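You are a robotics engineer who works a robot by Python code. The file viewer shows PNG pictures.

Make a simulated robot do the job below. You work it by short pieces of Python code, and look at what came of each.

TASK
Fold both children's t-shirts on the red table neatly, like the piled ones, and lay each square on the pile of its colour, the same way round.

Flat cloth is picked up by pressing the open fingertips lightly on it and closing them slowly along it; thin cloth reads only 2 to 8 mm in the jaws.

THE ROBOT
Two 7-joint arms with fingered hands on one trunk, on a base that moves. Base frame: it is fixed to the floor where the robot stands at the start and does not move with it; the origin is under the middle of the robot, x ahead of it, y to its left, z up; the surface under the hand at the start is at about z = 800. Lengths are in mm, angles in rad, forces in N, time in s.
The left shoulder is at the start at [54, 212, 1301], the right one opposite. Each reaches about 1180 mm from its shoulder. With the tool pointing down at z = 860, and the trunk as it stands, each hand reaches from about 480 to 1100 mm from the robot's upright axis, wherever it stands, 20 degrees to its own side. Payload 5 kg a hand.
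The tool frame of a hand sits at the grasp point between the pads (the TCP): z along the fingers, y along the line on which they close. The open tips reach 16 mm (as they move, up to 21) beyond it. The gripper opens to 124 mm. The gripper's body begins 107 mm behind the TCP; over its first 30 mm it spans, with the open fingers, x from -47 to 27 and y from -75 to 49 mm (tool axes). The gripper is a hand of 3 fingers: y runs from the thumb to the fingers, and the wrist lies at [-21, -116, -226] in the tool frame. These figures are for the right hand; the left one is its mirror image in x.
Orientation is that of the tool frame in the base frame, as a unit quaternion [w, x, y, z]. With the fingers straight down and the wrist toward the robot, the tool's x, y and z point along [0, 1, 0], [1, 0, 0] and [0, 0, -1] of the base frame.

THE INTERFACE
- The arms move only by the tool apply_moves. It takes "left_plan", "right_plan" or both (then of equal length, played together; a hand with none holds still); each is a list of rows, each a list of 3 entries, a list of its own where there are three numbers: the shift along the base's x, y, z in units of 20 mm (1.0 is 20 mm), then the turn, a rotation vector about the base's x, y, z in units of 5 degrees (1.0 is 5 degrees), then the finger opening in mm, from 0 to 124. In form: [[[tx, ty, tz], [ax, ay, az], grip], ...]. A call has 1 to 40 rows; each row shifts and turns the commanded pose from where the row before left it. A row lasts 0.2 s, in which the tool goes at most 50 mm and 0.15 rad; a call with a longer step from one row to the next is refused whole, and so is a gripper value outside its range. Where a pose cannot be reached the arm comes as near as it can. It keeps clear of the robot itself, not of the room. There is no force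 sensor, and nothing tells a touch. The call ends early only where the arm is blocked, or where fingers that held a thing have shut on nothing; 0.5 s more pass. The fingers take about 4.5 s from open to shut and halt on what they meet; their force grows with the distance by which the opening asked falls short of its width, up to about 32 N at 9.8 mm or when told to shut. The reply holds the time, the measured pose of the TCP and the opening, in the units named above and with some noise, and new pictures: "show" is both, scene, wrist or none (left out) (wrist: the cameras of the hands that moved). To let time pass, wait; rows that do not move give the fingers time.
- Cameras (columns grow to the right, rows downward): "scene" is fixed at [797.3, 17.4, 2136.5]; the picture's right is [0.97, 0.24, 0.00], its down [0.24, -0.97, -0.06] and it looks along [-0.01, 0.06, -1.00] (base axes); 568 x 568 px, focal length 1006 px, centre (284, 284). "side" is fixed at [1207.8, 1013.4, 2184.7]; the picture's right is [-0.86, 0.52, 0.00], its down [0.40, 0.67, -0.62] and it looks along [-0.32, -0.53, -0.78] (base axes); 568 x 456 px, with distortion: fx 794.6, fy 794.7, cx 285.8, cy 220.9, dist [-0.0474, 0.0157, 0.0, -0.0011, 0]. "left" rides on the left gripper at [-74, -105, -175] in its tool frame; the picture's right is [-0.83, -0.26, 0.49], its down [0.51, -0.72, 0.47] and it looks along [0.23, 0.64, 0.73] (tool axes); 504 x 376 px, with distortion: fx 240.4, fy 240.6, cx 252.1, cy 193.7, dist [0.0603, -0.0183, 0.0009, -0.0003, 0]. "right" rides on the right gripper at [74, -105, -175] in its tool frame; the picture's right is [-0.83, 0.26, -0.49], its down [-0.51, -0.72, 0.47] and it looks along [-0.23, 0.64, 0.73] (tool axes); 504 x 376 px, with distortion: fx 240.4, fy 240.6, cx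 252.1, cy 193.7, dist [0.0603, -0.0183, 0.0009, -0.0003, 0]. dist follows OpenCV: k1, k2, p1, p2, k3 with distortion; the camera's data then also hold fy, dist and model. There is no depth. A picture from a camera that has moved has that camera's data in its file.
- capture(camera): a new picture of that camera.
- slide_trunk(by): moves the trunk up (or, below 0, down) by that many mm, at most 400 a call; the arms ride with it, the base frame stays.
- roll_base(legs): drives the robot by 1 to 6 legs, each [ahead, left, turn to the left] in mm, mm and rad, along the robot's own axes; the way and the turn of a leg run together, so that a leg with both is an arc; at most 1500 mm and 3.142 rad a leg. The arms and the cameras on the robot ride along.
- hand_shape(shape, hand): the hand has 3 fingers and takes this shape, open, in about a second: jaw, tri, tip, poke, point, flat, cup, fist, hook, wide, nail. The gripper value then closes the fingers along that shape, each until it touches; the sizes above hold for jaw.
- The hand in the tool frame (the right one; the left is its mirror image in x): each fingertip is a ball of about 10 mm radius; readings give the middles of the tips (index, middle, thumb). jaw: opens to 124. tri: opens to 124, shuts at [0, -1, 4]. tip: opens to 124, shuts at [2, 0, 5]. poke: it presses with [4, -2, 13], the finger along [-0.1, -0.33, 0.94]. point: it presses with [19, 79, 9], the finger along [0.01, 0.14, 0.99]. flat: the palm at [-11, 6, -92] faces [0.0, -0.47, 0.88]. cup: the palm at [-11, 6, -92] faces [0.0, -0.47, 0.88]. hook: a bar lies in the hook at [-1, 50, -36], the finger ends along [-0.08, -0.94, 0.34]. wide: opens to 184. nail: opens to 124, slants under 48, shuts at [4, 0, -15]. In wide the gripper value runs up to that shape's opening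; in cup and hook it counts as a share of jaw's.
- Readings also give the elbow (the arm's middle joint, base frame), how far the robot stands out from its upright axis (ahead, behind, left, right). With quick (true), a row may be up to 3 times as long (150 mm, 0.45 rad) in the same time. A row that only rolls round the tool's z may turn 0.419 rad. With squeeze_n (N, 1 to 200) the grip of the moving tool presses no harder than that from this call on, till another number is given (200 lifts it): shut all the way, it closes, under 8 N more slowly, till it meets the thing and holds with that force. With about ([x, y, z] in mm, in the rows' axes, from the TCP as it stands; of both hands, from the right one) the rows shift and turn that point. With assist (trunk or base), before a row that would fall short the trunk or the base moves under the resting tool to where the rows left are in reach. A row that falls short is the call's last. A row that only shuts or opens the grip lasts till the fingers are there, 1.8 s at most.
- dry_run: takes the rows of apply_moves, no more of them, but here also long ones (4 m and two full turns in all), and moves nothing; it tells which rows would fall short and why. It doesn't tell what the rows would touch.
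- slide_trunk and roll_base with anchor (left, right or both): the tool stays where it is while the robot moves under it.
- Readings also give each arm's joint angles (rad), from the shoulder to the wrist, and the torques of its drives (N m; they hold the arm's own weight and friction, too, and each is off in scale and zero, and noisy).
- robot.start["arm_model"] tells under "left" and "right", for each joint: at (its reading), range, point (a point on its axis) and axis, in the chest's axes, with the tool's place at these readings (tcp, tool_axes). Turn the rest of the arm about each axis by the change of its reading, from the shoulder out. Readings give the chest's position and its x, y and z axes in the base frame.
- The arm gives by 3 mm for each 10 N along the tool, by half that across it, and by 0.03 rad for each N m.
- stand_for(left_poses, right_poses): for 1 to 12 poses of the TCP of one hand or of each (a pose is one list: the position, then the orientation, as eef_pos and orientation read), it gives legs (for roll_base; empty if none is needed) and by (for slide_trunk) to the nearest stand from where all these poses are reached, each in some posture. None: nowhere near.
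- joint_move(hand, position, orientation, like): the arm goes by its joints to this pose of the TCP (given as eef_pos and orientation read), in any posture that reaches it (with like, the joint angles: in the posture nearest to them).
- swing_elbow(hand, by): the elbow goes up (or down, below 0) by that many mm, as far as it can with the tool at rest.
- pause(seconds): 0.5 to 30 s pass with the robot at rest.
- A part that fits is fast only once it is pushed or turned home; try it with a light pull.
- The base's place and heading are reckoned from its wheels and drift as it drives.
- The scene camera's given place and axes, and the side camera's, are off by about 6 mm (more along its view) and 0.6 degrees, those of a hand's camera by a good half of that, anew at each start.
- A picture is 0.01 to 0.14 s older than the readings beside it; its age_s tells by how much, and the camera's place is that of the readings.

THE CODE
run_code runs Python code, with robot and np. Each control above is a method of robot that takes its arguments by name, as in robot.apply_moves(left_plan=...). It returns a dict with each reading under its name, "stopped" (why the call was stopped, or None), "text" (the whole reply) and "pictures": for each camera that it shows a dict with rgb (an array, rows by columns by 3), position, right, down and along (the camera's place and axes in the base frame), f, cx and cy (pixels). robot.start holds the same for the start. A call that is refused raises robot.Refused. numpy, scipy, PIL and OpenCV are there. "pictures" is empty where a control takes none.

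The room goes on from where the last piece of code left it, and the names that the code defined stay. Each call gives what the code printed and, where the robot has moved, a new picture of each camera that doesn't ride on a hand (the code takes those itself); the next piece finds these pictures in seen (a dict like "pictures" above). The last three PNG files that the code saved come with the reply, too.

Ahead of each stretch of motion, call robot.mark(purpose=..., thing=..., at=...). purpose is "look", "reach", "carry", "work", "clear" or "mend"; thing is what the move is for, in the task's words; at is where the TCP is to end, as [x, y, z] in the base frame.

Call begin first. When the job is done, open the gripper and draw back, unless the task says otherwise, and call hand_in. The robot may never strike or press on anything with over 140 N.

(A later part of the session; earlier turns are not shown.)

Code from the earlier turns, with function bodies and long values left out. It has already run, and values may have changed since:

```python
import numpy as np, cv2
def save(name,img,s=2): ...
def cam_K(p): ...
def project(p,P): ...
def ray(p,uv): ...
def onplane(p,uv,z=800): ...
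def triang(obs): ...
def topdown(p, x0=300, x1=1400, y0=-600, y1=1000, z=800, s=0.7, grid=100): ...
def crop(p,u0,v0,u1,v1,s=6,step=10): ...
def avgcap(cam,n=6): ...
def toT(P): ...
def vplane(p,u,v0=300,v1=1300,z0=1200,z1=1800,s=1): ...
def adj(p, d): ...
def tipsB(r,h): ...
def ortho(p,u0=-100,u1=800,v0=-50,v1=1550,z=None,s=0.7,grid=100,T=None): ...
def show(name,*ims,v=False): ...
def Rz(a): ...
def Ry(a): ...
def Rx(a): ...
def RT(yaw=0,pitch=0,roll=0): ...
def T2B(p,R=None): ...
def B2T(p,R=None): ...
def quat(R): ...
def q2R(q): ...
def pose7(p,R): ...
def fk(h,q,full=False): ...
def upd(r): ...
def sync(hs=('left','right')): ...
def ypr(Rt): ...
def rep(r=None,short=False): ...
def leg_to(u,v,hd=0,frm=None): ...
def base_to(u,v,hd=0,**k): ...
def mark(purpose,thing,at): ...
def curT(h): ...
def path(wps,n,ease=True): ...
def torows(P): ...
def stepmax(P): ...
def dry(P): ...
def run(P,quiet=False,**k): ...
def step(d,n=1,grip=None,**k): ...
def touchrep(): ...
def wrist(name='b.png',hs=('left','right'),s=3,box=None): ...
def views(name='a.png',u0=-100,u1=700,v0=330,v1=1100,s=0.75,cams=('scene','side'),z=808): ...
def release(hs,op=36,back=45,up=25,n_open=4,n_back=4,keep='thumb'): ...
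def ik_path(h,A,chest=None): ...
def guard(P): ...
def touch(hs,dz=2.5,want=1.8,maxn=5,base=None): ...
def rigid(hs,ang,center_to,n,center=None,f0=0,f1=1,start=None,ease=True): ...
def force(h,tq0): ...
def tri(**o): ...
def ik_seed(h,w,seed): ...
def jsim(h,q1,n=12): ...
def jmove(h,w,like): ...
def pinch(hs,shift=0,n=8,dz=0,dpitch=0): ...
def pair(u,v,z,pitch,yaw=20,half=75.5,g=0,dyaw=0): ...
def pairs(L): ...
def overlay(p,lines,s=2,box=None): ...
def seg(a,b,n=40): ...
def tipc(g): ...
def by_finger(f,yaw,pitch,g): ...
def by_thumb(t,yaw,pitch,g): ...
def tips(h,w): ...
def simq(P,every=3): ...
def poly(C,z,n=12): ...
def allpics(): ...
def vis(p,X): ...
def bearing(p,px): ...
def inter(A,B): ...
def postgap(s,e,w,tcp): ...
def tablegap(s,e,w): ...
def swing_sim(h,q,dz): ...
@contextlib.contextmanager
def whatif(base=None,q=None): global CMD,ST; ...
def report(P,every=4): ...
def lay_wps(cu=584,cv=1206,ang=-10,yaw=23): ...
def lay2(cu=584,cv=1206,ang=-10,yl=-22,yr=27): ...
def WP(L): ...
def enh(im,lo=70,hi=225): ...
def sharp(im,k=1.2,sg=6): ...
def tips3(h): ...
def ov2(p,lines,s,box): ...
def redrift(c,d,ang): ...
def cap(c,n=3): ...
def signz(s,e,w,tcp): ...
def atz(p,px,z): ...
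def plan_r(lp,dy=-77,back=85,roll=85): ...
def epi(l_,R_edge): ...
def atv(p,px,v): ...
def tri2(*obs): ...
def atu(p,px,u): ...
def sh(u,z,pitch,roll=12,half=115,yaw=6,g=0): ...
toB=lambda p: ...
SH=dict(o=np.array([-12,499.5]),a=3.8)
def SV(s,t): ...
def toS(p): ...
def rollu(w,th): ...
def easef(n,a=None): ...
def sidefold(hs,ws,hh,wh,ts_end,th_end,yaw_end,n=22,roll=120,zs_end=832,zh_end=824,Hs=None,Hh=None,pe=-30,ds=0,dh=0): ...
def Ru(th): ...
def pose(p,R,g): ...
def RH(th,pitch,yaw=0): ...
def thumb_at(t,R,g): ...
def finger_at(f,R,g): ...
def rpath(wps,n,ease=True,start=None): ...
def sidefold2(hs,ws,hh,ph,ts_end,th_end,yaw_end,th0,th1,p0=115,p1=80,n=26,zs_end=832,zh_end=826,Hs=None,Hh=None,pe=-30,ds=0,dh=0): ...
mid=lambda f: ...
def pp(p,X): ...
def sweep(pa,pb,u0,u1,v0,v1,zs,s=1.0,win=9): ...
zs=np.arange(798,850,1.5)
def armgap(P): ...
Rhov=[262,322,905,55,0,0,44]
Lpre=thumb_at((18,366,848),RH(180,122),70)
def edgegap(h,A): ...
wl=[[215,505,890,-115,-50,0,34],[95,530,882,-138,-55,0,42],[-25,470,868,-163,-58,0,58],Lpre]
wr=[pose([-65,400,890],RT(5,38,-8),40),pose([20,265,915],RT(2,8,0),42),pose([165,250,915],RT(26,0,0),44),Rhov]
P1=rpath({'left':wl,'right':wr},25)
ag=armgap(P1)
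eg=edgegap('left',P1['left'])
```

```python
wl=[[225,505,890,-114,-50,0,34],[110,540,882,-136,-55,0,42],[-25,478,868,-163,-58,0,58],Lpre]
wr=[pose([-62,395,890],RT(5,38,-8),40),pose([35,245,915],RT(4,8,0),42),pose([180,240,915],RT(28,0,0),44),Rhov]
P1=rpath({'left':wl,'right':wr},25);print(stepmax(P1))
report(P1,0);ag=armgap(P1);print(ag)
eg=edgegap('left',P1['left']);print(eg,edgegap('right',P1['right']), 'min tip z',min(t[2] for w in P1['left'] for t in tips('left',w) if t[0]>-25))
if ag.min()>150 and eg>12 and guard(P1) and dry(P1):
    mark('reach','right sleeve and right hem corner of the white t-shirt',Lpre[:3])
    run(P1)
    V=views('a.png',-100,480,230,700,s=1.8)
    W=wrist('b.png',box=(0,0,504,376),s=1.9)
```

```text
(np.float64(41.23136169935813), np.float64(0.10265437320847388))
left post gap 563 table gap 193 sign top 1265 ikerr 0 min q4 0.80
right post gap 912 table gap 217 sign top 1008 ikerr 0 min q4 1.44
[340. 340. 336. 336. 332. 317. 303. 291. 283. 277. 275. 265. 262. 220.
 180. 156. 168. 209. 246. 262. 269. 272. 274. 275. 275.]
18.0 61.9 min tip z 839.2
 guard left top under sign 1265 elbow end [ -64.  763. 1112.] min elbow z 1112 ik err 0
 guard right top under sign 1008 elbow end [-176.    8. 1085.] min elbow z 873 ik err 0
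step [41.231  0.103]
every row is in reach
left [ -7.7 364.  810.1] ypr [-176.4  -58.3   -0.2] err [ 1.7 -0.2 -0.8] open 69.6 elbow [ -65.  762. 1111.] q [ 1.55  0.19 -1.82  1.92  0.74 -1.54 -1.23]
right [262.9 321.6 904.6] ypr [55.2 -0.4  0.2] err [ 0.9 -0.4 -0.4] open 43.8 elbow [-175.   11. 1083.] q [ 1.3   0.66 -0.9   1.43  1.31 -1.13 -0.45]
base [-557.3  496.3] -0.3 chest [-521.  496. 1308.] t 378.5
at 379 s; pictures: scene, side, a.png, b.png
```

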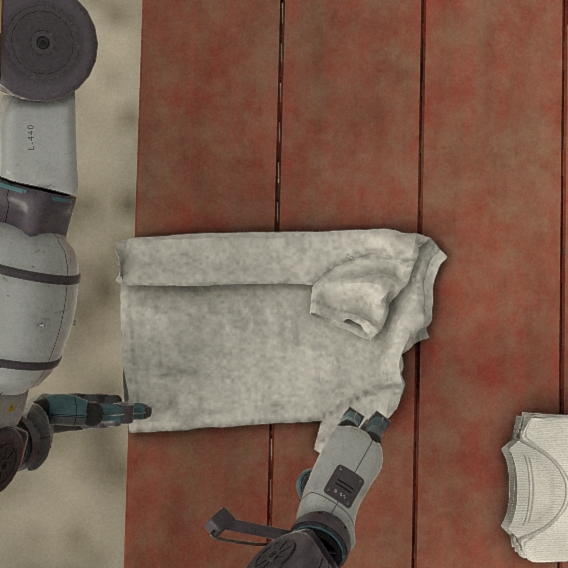

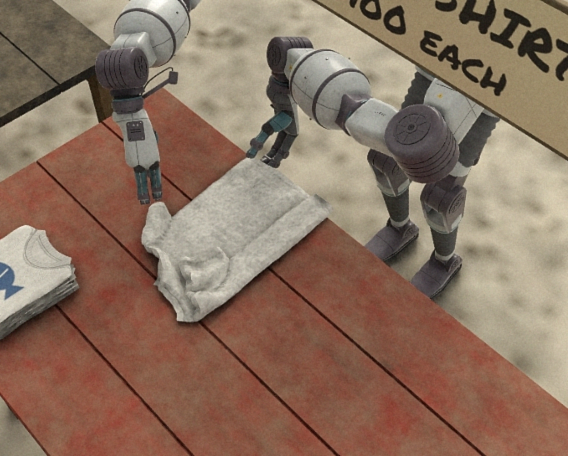

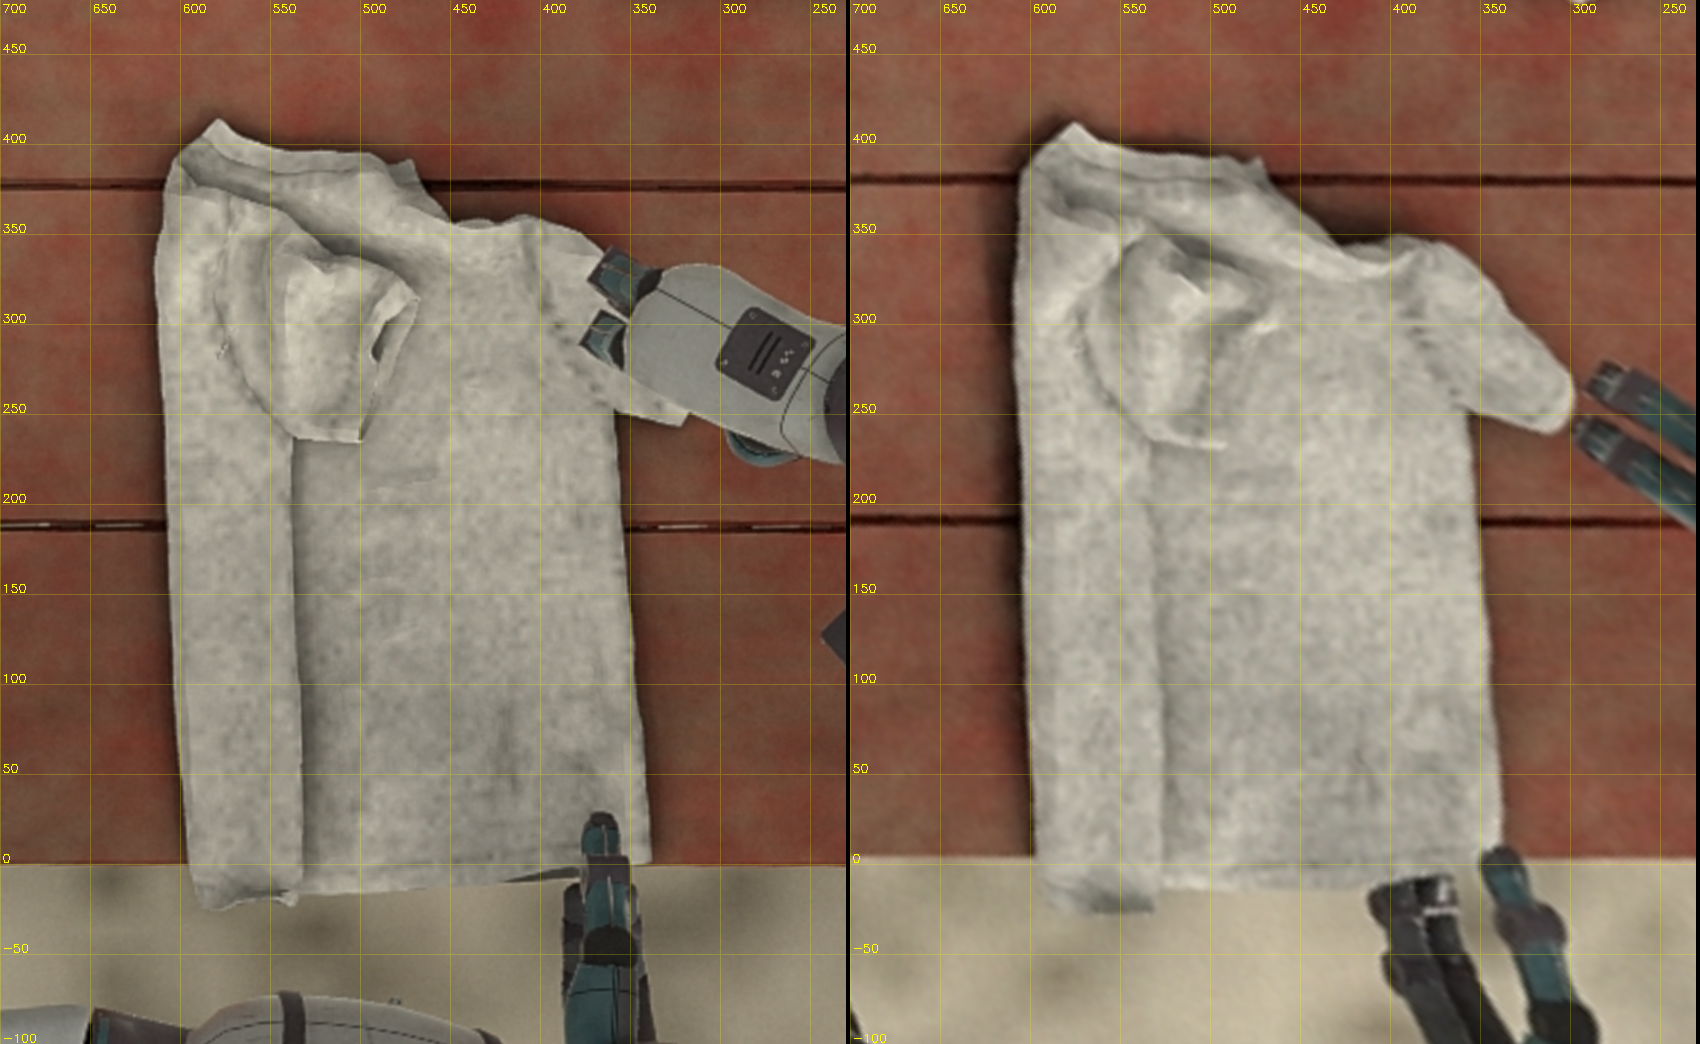

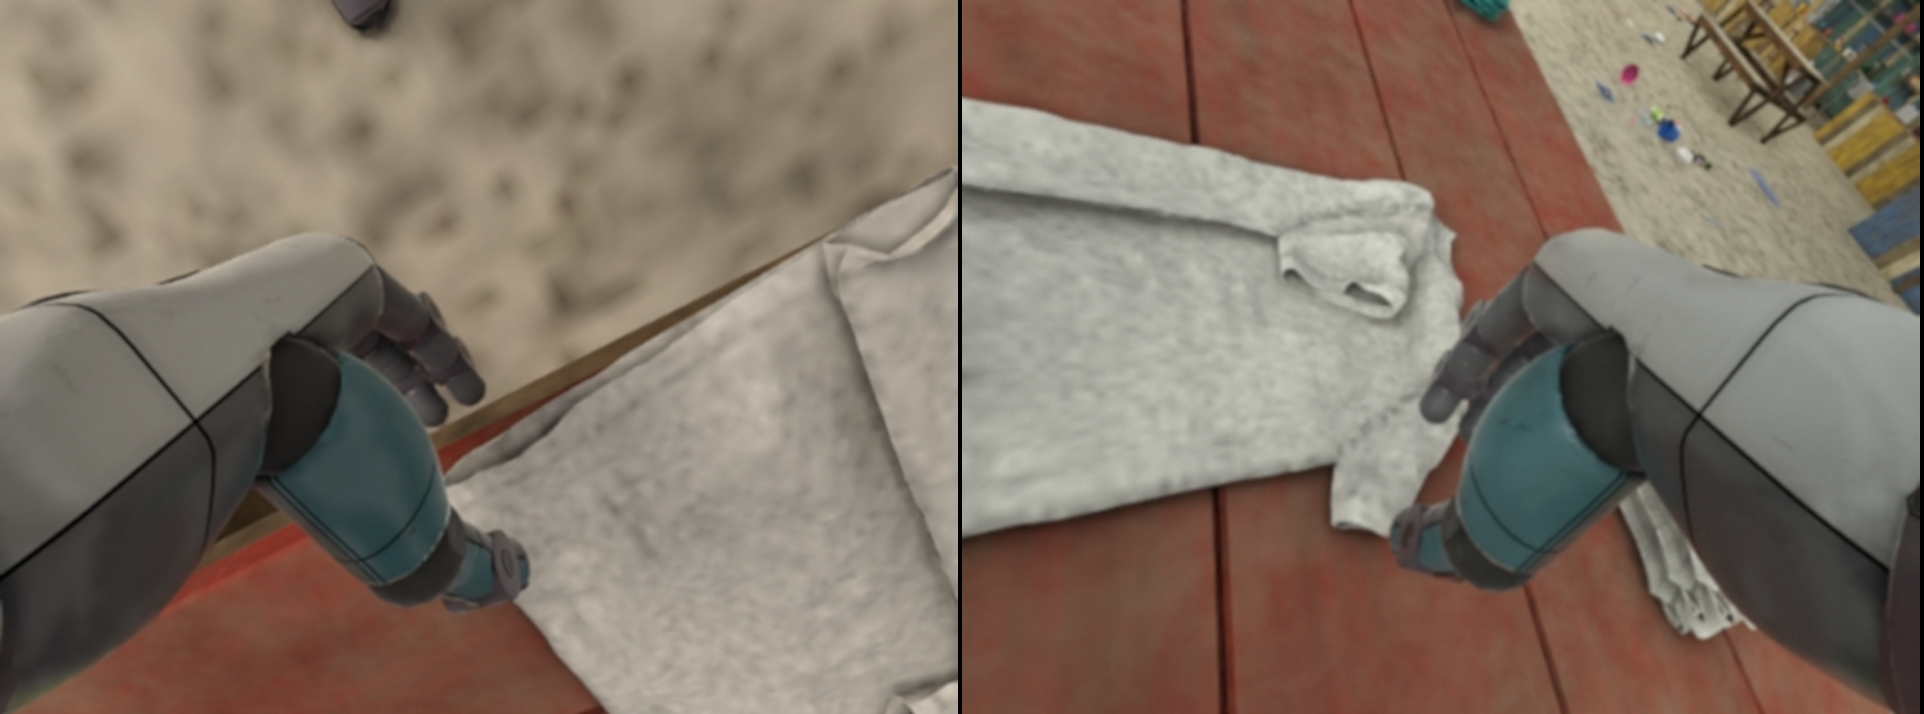

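```python
mark('reach','right hem corner of the white t-shirt',thumb_at((-3,370,817),RH(180,120),0)[:3])
P=rpath({'left':[thumb_at((25,364,822),RH(180,122),70),thumb_at((25,364,811),RH(180,122),70)]},6)
run(P,quiet=True);touchrep();print(np.round(tips3('left'),1))
W=wrist('b.png',hs=('left',))
Wr=cap('right',5);show('a.png',crop(enh(sharp(Wr['rgb']),40,240),150,80,290,300,s=4.5))
```

```text
l cmd z 773.9 err [ 1.  -0.7 -0.7] op 71.0 tips [[-8.0, 44.3, 5.5], [15.8, 46.0, 4.9], [0.8, -47.2, 4.1]] tq [26.5 -5.5 18.   6.  -0.6 -0.4 -0.1]
r cmd z 905.0 err [ 0.8 -0.1 -0.3] op 43.8 tips [[8.4, 31.5, 3.8], [-15.9, 31.7, 4.9], [0.2, -33.9, 3.2]] tq [45.  11.4 19.  12.6  0.4  0.8  0.1]
[[-20.4 368.3 732.6]
 [-20.2 344.4 731.5]
 [ 26.9 362.6 811.2]]
at 380 s; pictures: scene, side, b.png, a.png
```

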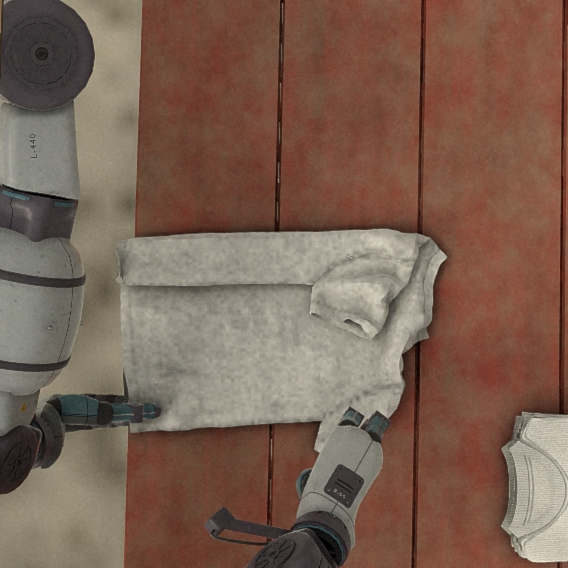

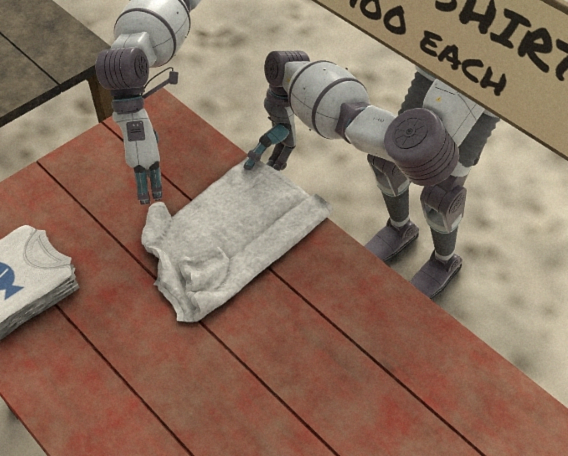

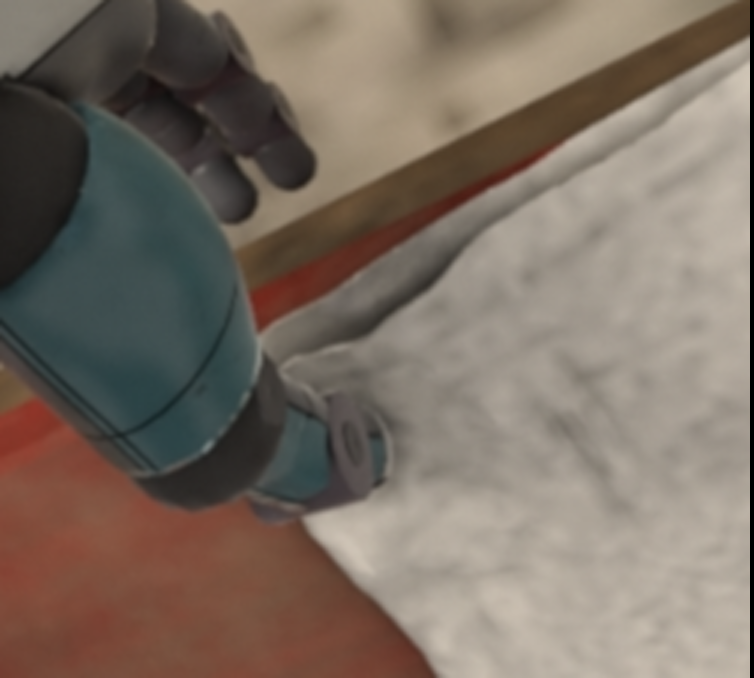

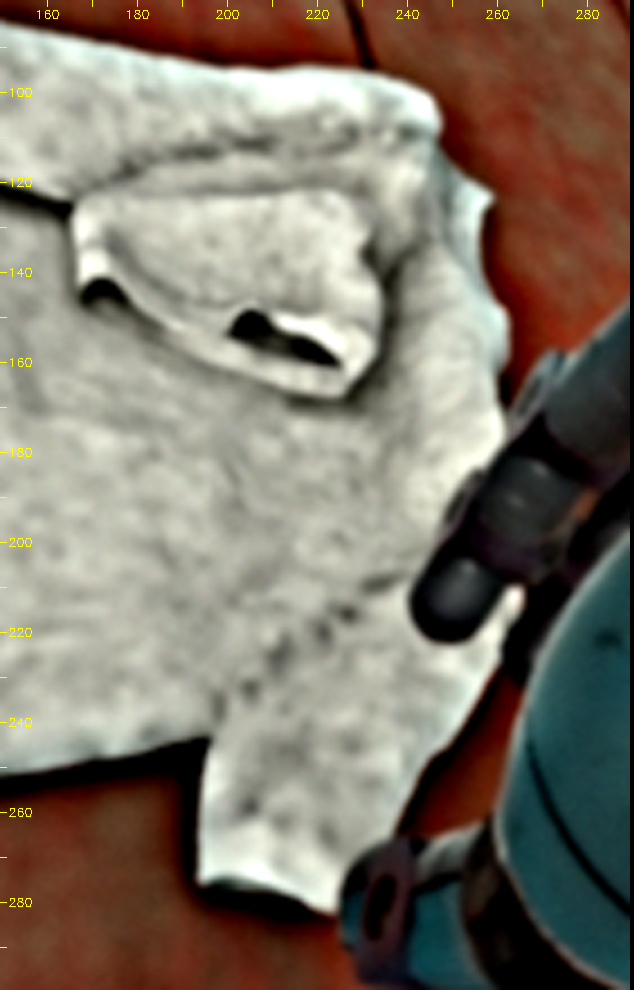

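```python
R=RH(180,122)
A=[thumb_at(t,R,70) for t in [(25,364,808.5),(23,364.5,808),(18,365.5,808),(12,367,808),(6,368.5,808),(2,369.5,808),(1,370,808)]]
run({'left':np.array(A)},quiet=True);touchrep();print(np.round(tips3('left'),1))
W=wrist('b.png',hs=('left',),box=(150,80,504,376));V=views('a.png',-100,480,230,700,s=1.8)
```

```text
l cmd z 770.9 err [2.1 0.2 0. ] op 70.6 tips [[-8.0, 44.3, 5.5], [15.8, 46.0, 4.9], [0.1, -47.5, 2.8]] tq [23.4 -6.1 14.2  6.9  1.2  0.   0.2]
r cmd z 905.0 err [ 0.7 -0.1 -0.6] op 43.8 tips [[8.4, 31.5, 3.8], [-15.9, 31.7, 4.9], [0.2, -33.9, 3.2]] tq [45.1 12.2 18.6 12.7  0.4  0.7  0.1]
[[-43.3 375.3 730.3]
 [-43.1 351.4 729.1]
 [  2.9 370.  809.9]]
at 382 s; pictures: scene, side, b.png, a.png
```

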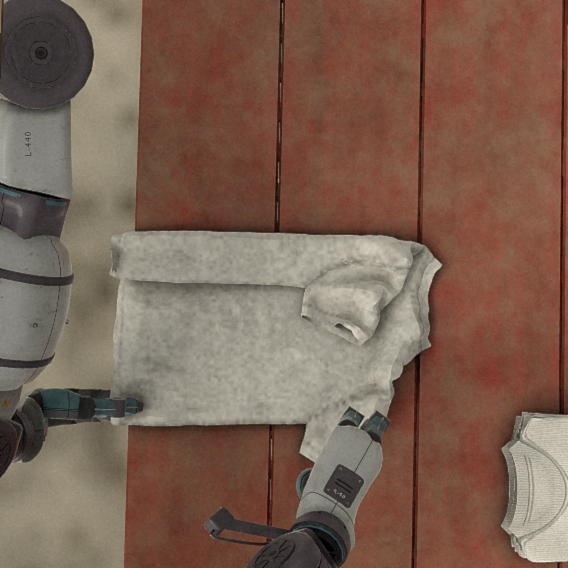

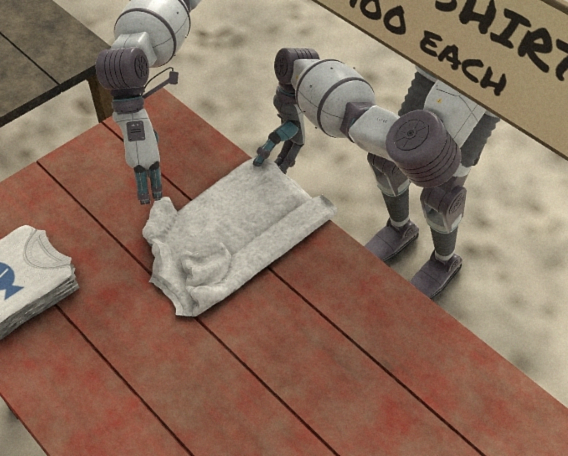

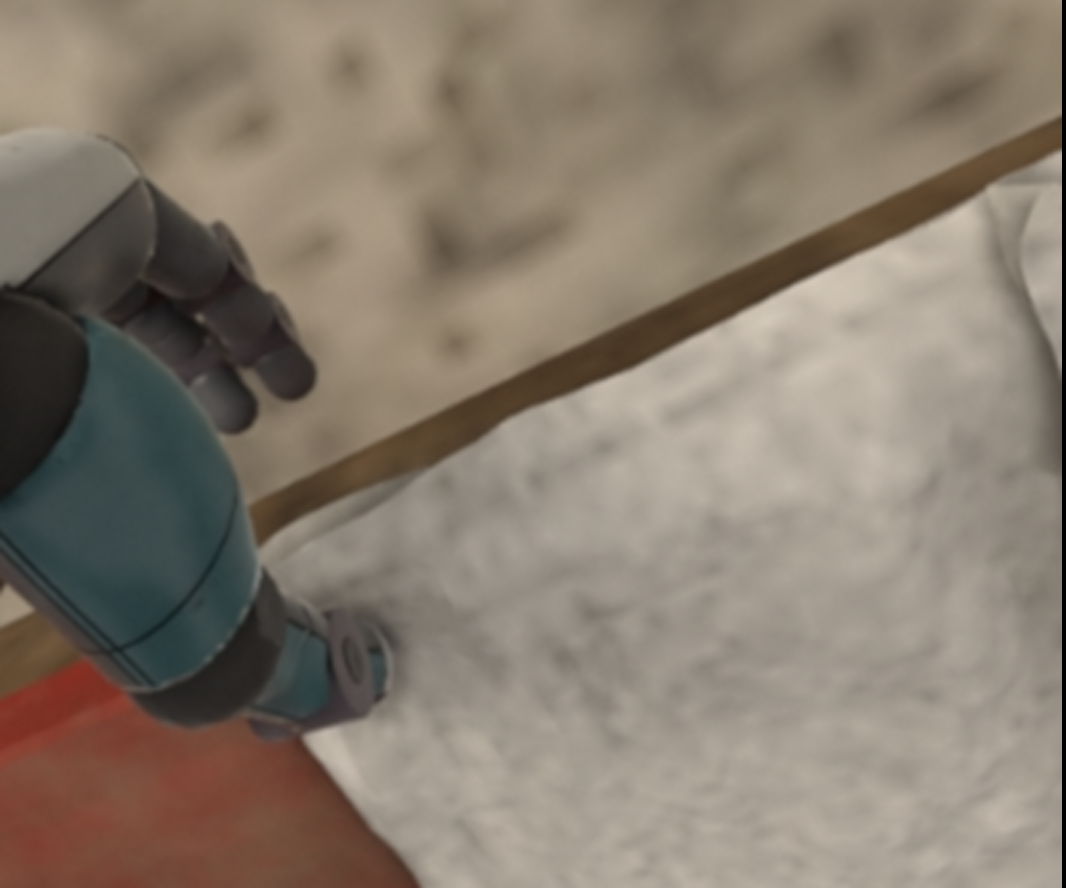

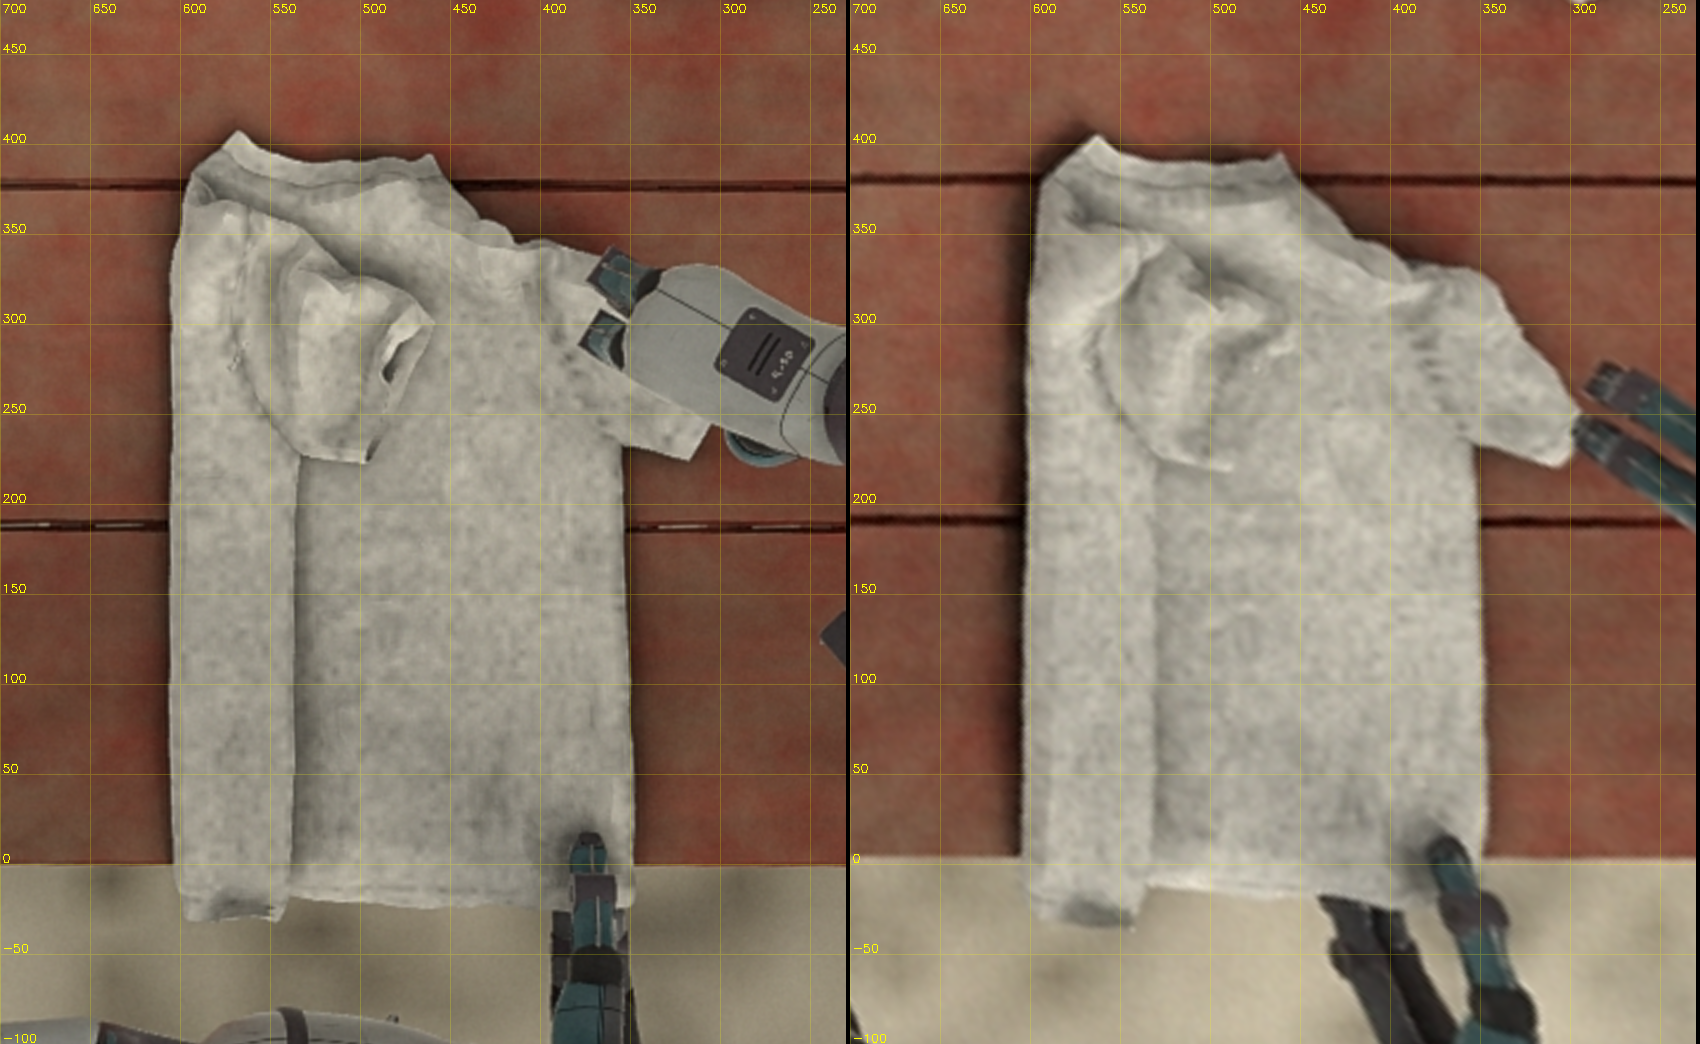

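```python
keys=[(70,1,808,122),(30,0,808.5,122),(14,-1.5,810,122),(6,-3.5,813,121),(0,-5.5,817,120)]
gs=np.linspace(70,0,14)[1:];K=np.array(keys)[::-1]
A=[thumb_at((np.interp(g,K[:,0],K[:,1]),370,np.interp(g,K[:,0],K[:,2])),RH(180,np.interp(g,K[:,0],K[:,3])),g) for g in gs];A+=[A[-1]]*2
print(edgegap('left',A[-4:]),tips('left',A[-1]))
run({'left':np.array(A)},quiet=True);touchrep();print(np.round(tips3('left'),1))
W=wrist('b.png');Vs=cap('side',8);Vc=cap('scene',8);V={'side':Vs,'scene':Vc}
Z,Cf=sweep(Vc,Vs,200,430,340,640,zs,win=7)
print('     ',*['%4d'%v for v in range(620,349,-15)])
for u in range(400,259,-10):
    print('%4d '%u,*[('%4d'%(Z[min(430-u,229),640-v]-802) if Cf[min(430-u,229),640-v]>0.45 else '   .') for v in range(620,349,-15)])
show('a.png',*[enh(sharp(ortho(p,200,430,270,530,z=z,s=3.5,grid=50),0.8,14),40,240) for p,z in ((Vc,812),(Vs,812))])
```

```text
2.0 [[-15.8 377.8 798.4]
 [-13.7 353.4 798.1]
 [ -5.5 370.  817. ]]
l cmd z 809.3 err [ 0.1 -0.2 -0.5] op 0.0 tips [[-8.6, 7.8, 6.5], [15.5, 17.1, 5.1], [0.3, -11.5, 5.5]] tq [28.1 -4.3 19.5  5.1 -1.3 -1.1 -0.1]
r cmd z 905.0 err [ 0.8 -0.2 -0.4] op 43.8 tips [[8.4, 31.5, 3.8], [-15.9, 31.7, 4.9], [0.2, -33.9, 3.2]] tq [45.4 12.3 18.  13.   0.5  0.8  0.2]
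[[-12.8 377.9 798.8]
 [-17.1 353.5 791.4]
 [ -3.6 369.6 816.1]]
       620  605  590  575  560  545  530  515  500  485  470  455  440  425  410  395  380  365  350
 400    -1    0   11   11   12    8    5    6    8    9    6    6    3    0    0    0    0    0    0
 390    -1   -1   11   11   11    6    5    6    9    9    6    6    2   -1   -1   -1   -1   -1   -1
 380    -2   -1    9   11    9    6    5    6    9   11    8    8    2   -1   -1   -1   -1   -1   -1
 370    -1    9    9   23    9    6    6    8   12   26    .   11   24    0    0   -1   -1   -1   -1
 360    -1    9   11   32   41   26    .   15   20   26   26   27   23   24    5   32    0   -1   -1
 350    11   11   11   45   44    .   39   14   14   24   27   32   24   33   41   35   27   26   -1
 340    14   14   14    .    .   18   18   14    9   12   26   33   41   44   42   35   27   24    .
 330    14   15   15   38    .   17   18   14    9    8    8    .   14   45   42    .   26    .    .
 320    14   14   14   38    .   15    .   15   14    8    6    8   12    .   41   42    .    .    .
 310    12   12   12    .   12   12   32   30   26   27   -4    3    6    6    .    .    .    .    .
 300    11   11   11   15   14   11   30   29   23   27   30    .    5    6    .    .    .    .    .
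 290    11   11   11   15   14   11   29    .   17   26   27    .    6    6    9    .    .    .    .
 280    11   11   12   12   11   11   26    .   15    .   26    .    6    6    8   14    .    .    .
 270     9    9   11   12   11   11   21    .   12   -1    .    8    8    8    8   11   12    .    .
 260     9    9    9   14   11   11   17   11   11   47   29    8    9   11    8    8   11   12   17
at 386 s; pictures: scene, side, b.png, a.png
```

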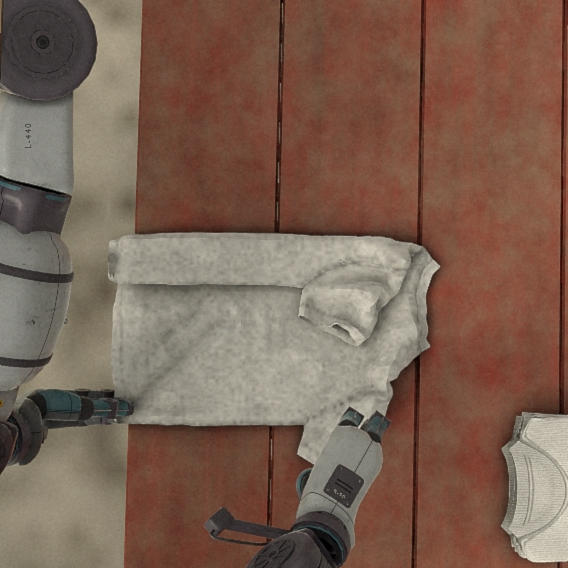

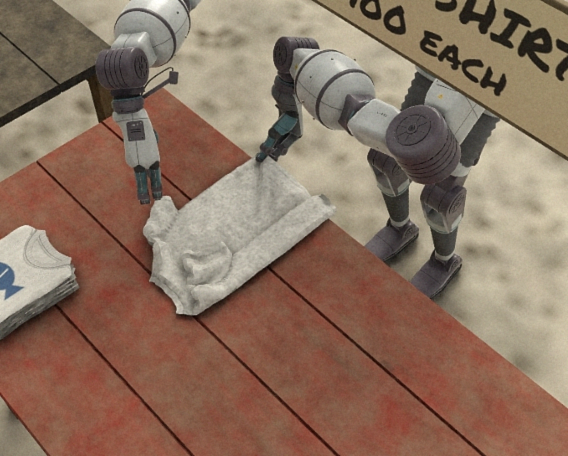

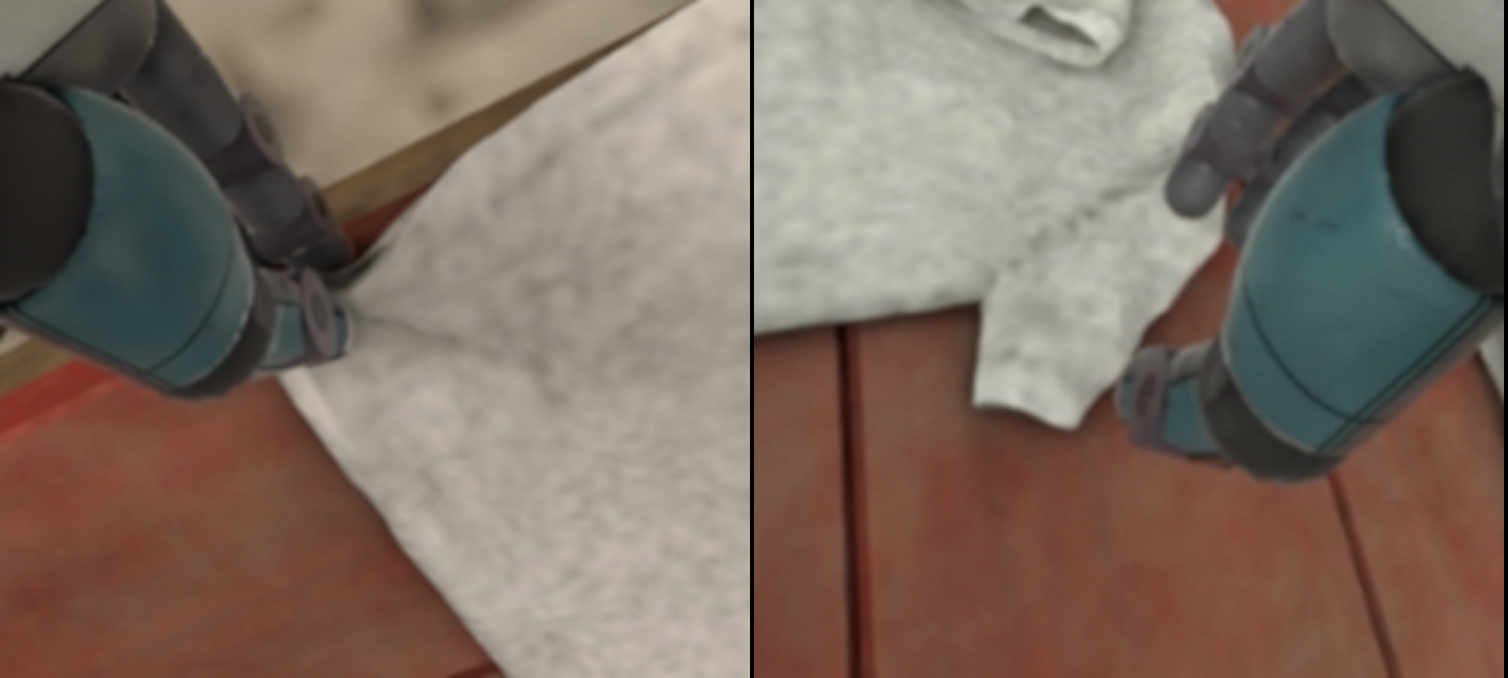

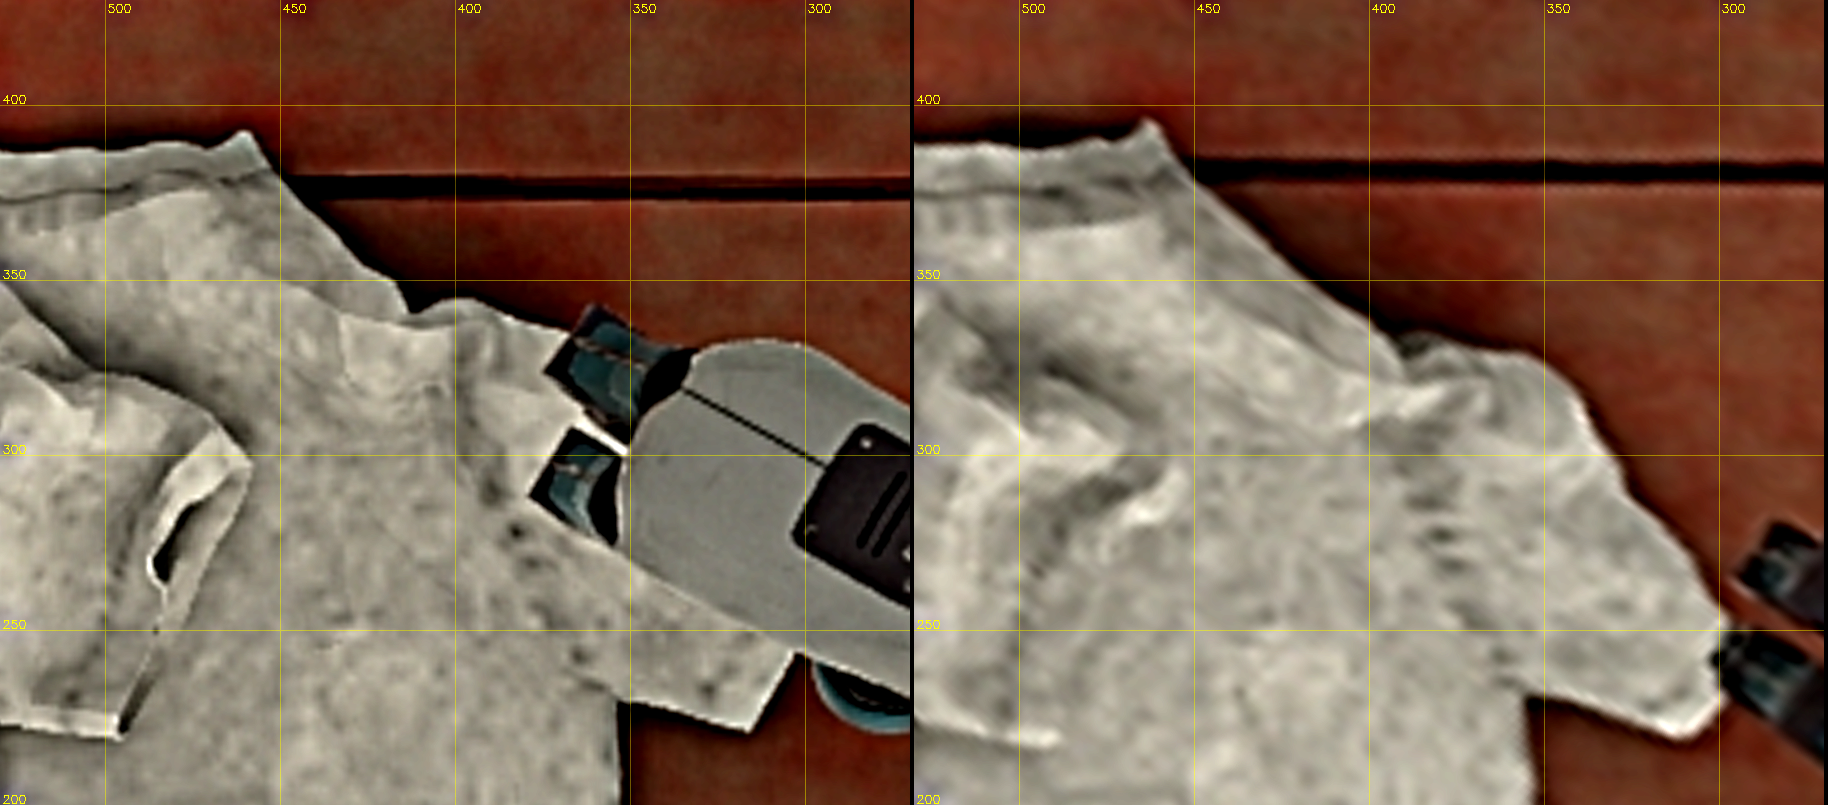

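```python
SH['o']=np.array([-26,513.5]);SH['a']=0.3
Rg=by_finger((266,341,815),62,4,44);print(np.round(Rg,1),tips('right',Rg))
m=np.array(Rg);m[2]=838
mark('reach','right sleeve of the white t-shirt',Rg[:3])
P=rpath({'right':[m,Rg]},8);run(P,quiet=True);touchrep();print(np.round(tips3('right'),1))
W=wrist('b.png',hs=('right',),box=(80,100,354,376));V=views('a.png',150,430,230,530,s=2.8)
```

```text
[250.9 312.5 817.6  62.    4.    0.   44. ] [[258.5 345.  815.3]
 [280.1 333.5 814.8]
 [235.5 283.7 811.7]]
l cmd z 809.3 err [-0.5 -0.4  0.2] op 0.0 tips [[-9.4, 5.3, 5.9], [15.0, 10.0, 2.2], [3.7, -6.4, 3.4]] tq [27.7 -5.4 18.8  4.7 -1.6 -0.8 -0.2]
r cmd z 817.6 err [1.3 0.7 3.1] op 44.2 tips [[8.4, 31.5, 3.8], [-15.9, 31.7, 4.9], [0.2, -33.9, 3.2]] tq [37.8 13.  14.  11.2  0.3  0.6 -0. ]
[[259.6 345.1 819. ]
 [281.2 334.  818. ]
 [236.2 283.6 815.2]]
at 388 s; pictures: scene, side, b.png, a.png
```

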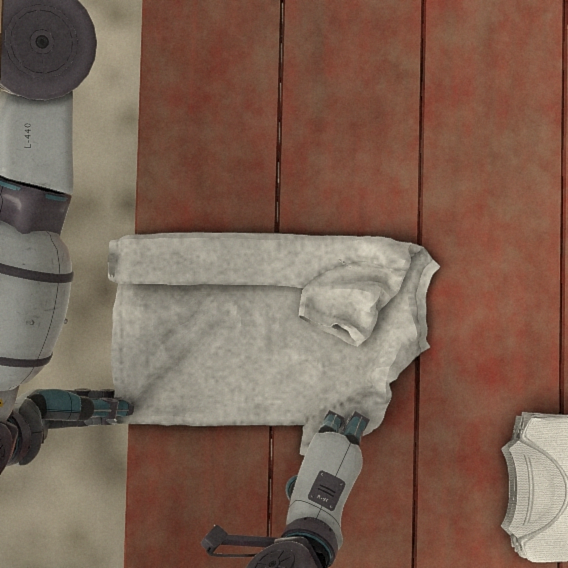

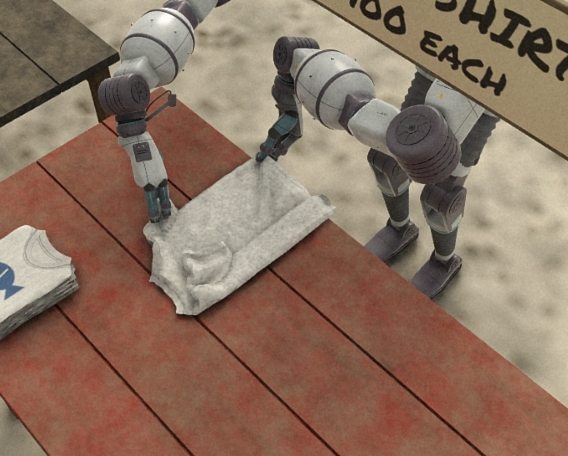

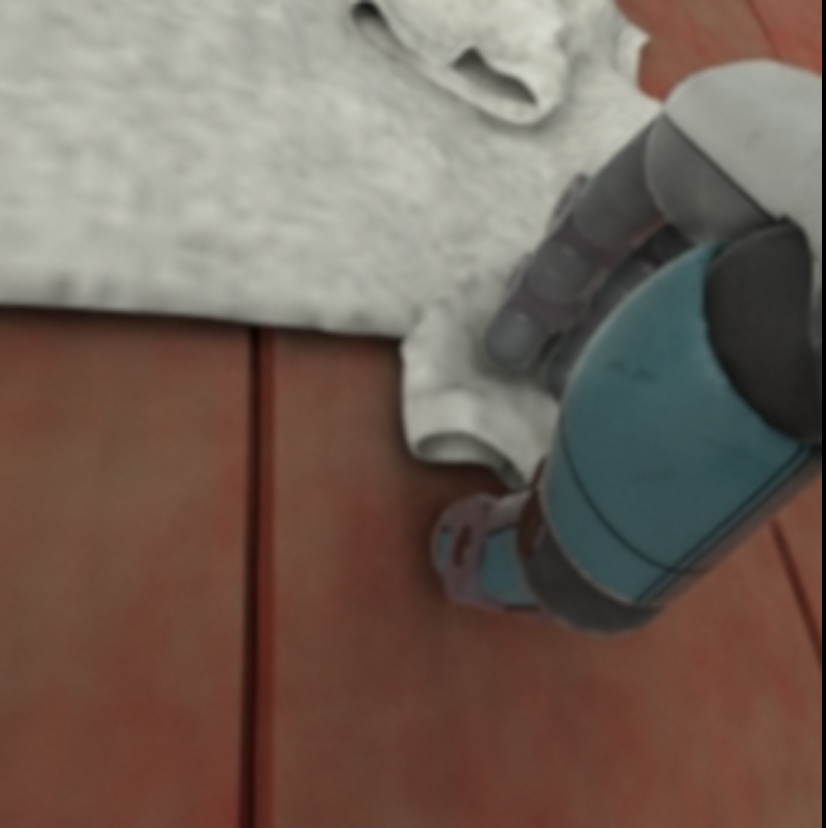

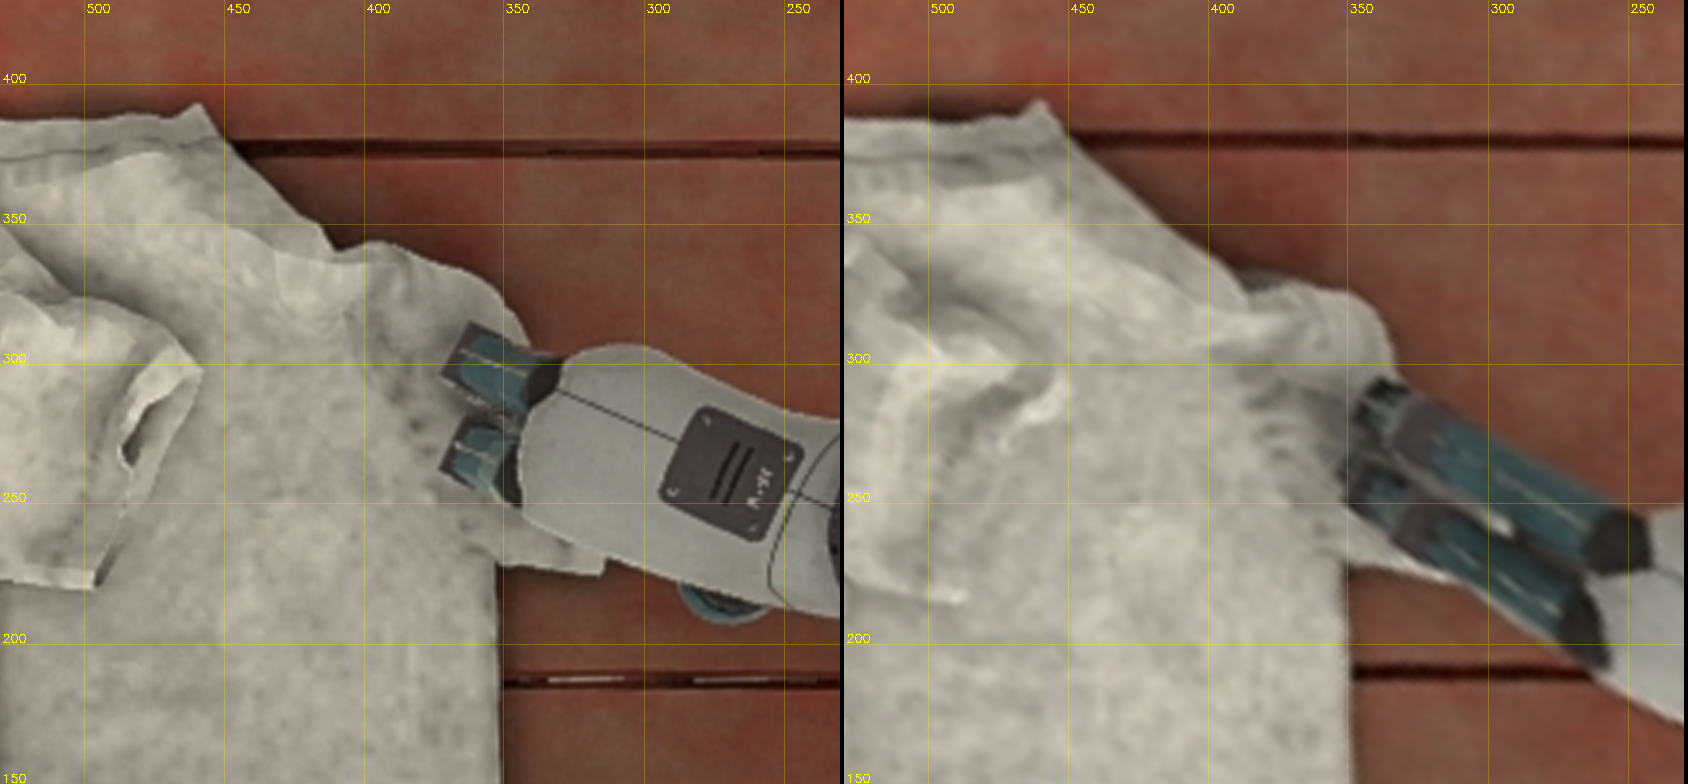

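```python
n=9;A=[by_finger((266,341,815.3),62,4,44*(1-min(1,(i+1)/n))) for i in range(n+2)]
run({'right':np.array(A)},quiet=True);touchrep();print(np.round(tips3('right'),1))
W=wrist('b.png',hs=('right',),box=(80,100,354,376))
cl=curT('left');cr=curT('right');print(toS(cl),toS(cr))
P3=sidefold2('right',cr,'left',cl[:3],-8,-52,108,180,15,p0=120,p1=82,n=26,zs_end=850,zh_end=826,Hs=68,Hh=35,dh=0,ds=6,pe=-42)
print(np.round(P3['left'][-1],1),np.round(P3['right'][-1],1),stepmax(P3));report(P3,5);print(armgap(P3));dry(P3)
```

```text
l cmd z 809.3 err [-0.4 -0.3 -0.1] op 0.0 tips [[-9.4, 5.3, 5.9], [15.0, 10.0, 2.2], [3.7, -6.4, 3.4]] tq [28.2 -4.2 19.6  4.9 -1.4 -0.8 -0.2]
r cmd z 819.4 err [ 1.1 -0.2  0.5] op 4.0 tips [[14.8, 8.8, 3.9], [-14.7, 7.0, 2.9], [1.9, -5.3, 0.1]] tq [42.  13.1 15.9 13.6  0.5  0.4  0.2]
[[253.4 346.6 816.5]
 [278.6 331.2 817.5]
 [258.1 328.  819.4]]
[  11.14674046 -144.13146767] [ 286.20472057 -183.10467358]
[-14.6 461.6 826.  -61.2  73.   62.6   0. ] [266.2 507.  850.  108.  -42.    0.    0. ] (np.float64(11.879029905209784), np.float64(0.12574828954349204))
right post gap 924 table gap 155 sign top 1219 ikerr 0 min q4 0.96
   0 [261. 332. 821.  62.   4.] q [ 1.21  0.61 -0.89  1.31  1.41 -1.04 -0.73] el [-186.   30. 1046.]
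   5 [262. 349. 866.  71.  -5.] q [ 1.35  0.56 -0.96  1.27  1.39 -1.24 -0.76] el [-143.   54. 1083.]
   10 [263. 396. 898.  81. -15.] q [ 1.47  0.44 -1.06  1.21  1.34 -1.41 -0.79] el [ -98.  106. 1115.]
   15 [264. 454. 901.  91. -25.] q [ 1.55  0.29 -1.17  1.12  1.28 -1.51 -0.86] el [ -66.  175. 1137.]
   20 [265. 496. 878. 101. -35.] q [ 1.59  0.16 -1.29  1.01  1.19 -1.54 -0.96] el [ -52.  240. 1145.]
   25 [266. 507. 850. 108. -42.] q [ 1.59  0.1  -1.38  0.96  1.12 -1.54 -1.04] el [ -51.  270. 1141.]
   25 [266. 507. 850. 108. -42.] q [ 1.59  0.1  -1.38  0.96  1.12 -1.54 -1.04] el [ -51.  270. 1141.]
left post gap 489 table gap 174 sign top 1194 ikerr 0 min q4 1.78
   0 [ -14.  369.  810. -177.  -60.] q [ 1.55  0.22 -1.85  1.97  0.68 -1.5  -1.24] el [ -65.  777. 1114.]
   5 [ -14.  378.  833. -126.  -51.] q [ 1.42  0.49 -1.79  2.16  0.2  -1.12 -1.  ] el [-124.  900. 1075.]
   10 [ -14.  403.  850. -105.  -21.] q [ 1.01  0.7  -1.53  2.16 -0.51 -0.66 -0.52] el [-265.  986.  989.]
   15 [-14. 433. 852. -96.  13.] q [ 0.4   0.57 -0.95  2.01 -1.8  -0.34  0.73] el [-467.  942.  884.]
   20 [-15. 456. 840. -87.  49.] q [ 0.45  0.53 -1.09  1.86 -2.02 -0.89  1.41] el [-450.  921.  874.]
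   25 [-15. 462. 826. -61.  73.] q [ 0.41  0.43 -1.08  1.78 -1.98 -1.12  1.74] el [-463.  879.  855.]
   25 [-15. 462. 826. -61.  73.] q [ 0.41  0.43 -1.08  1.78 -1.98 -1.12  1.74] el [-463.  879.  855.]
[250. 257. 269. 278. 280. 280. 280. 281. 281. 281. 282. 282. 283. 283.
 283. 284. 284. 284. 285. 285. 285. 285. 286. 286. 286. 285.]
step [11.879  0.126]
every row is in reach
at 391 s; pictures: scene, side, b.png
```

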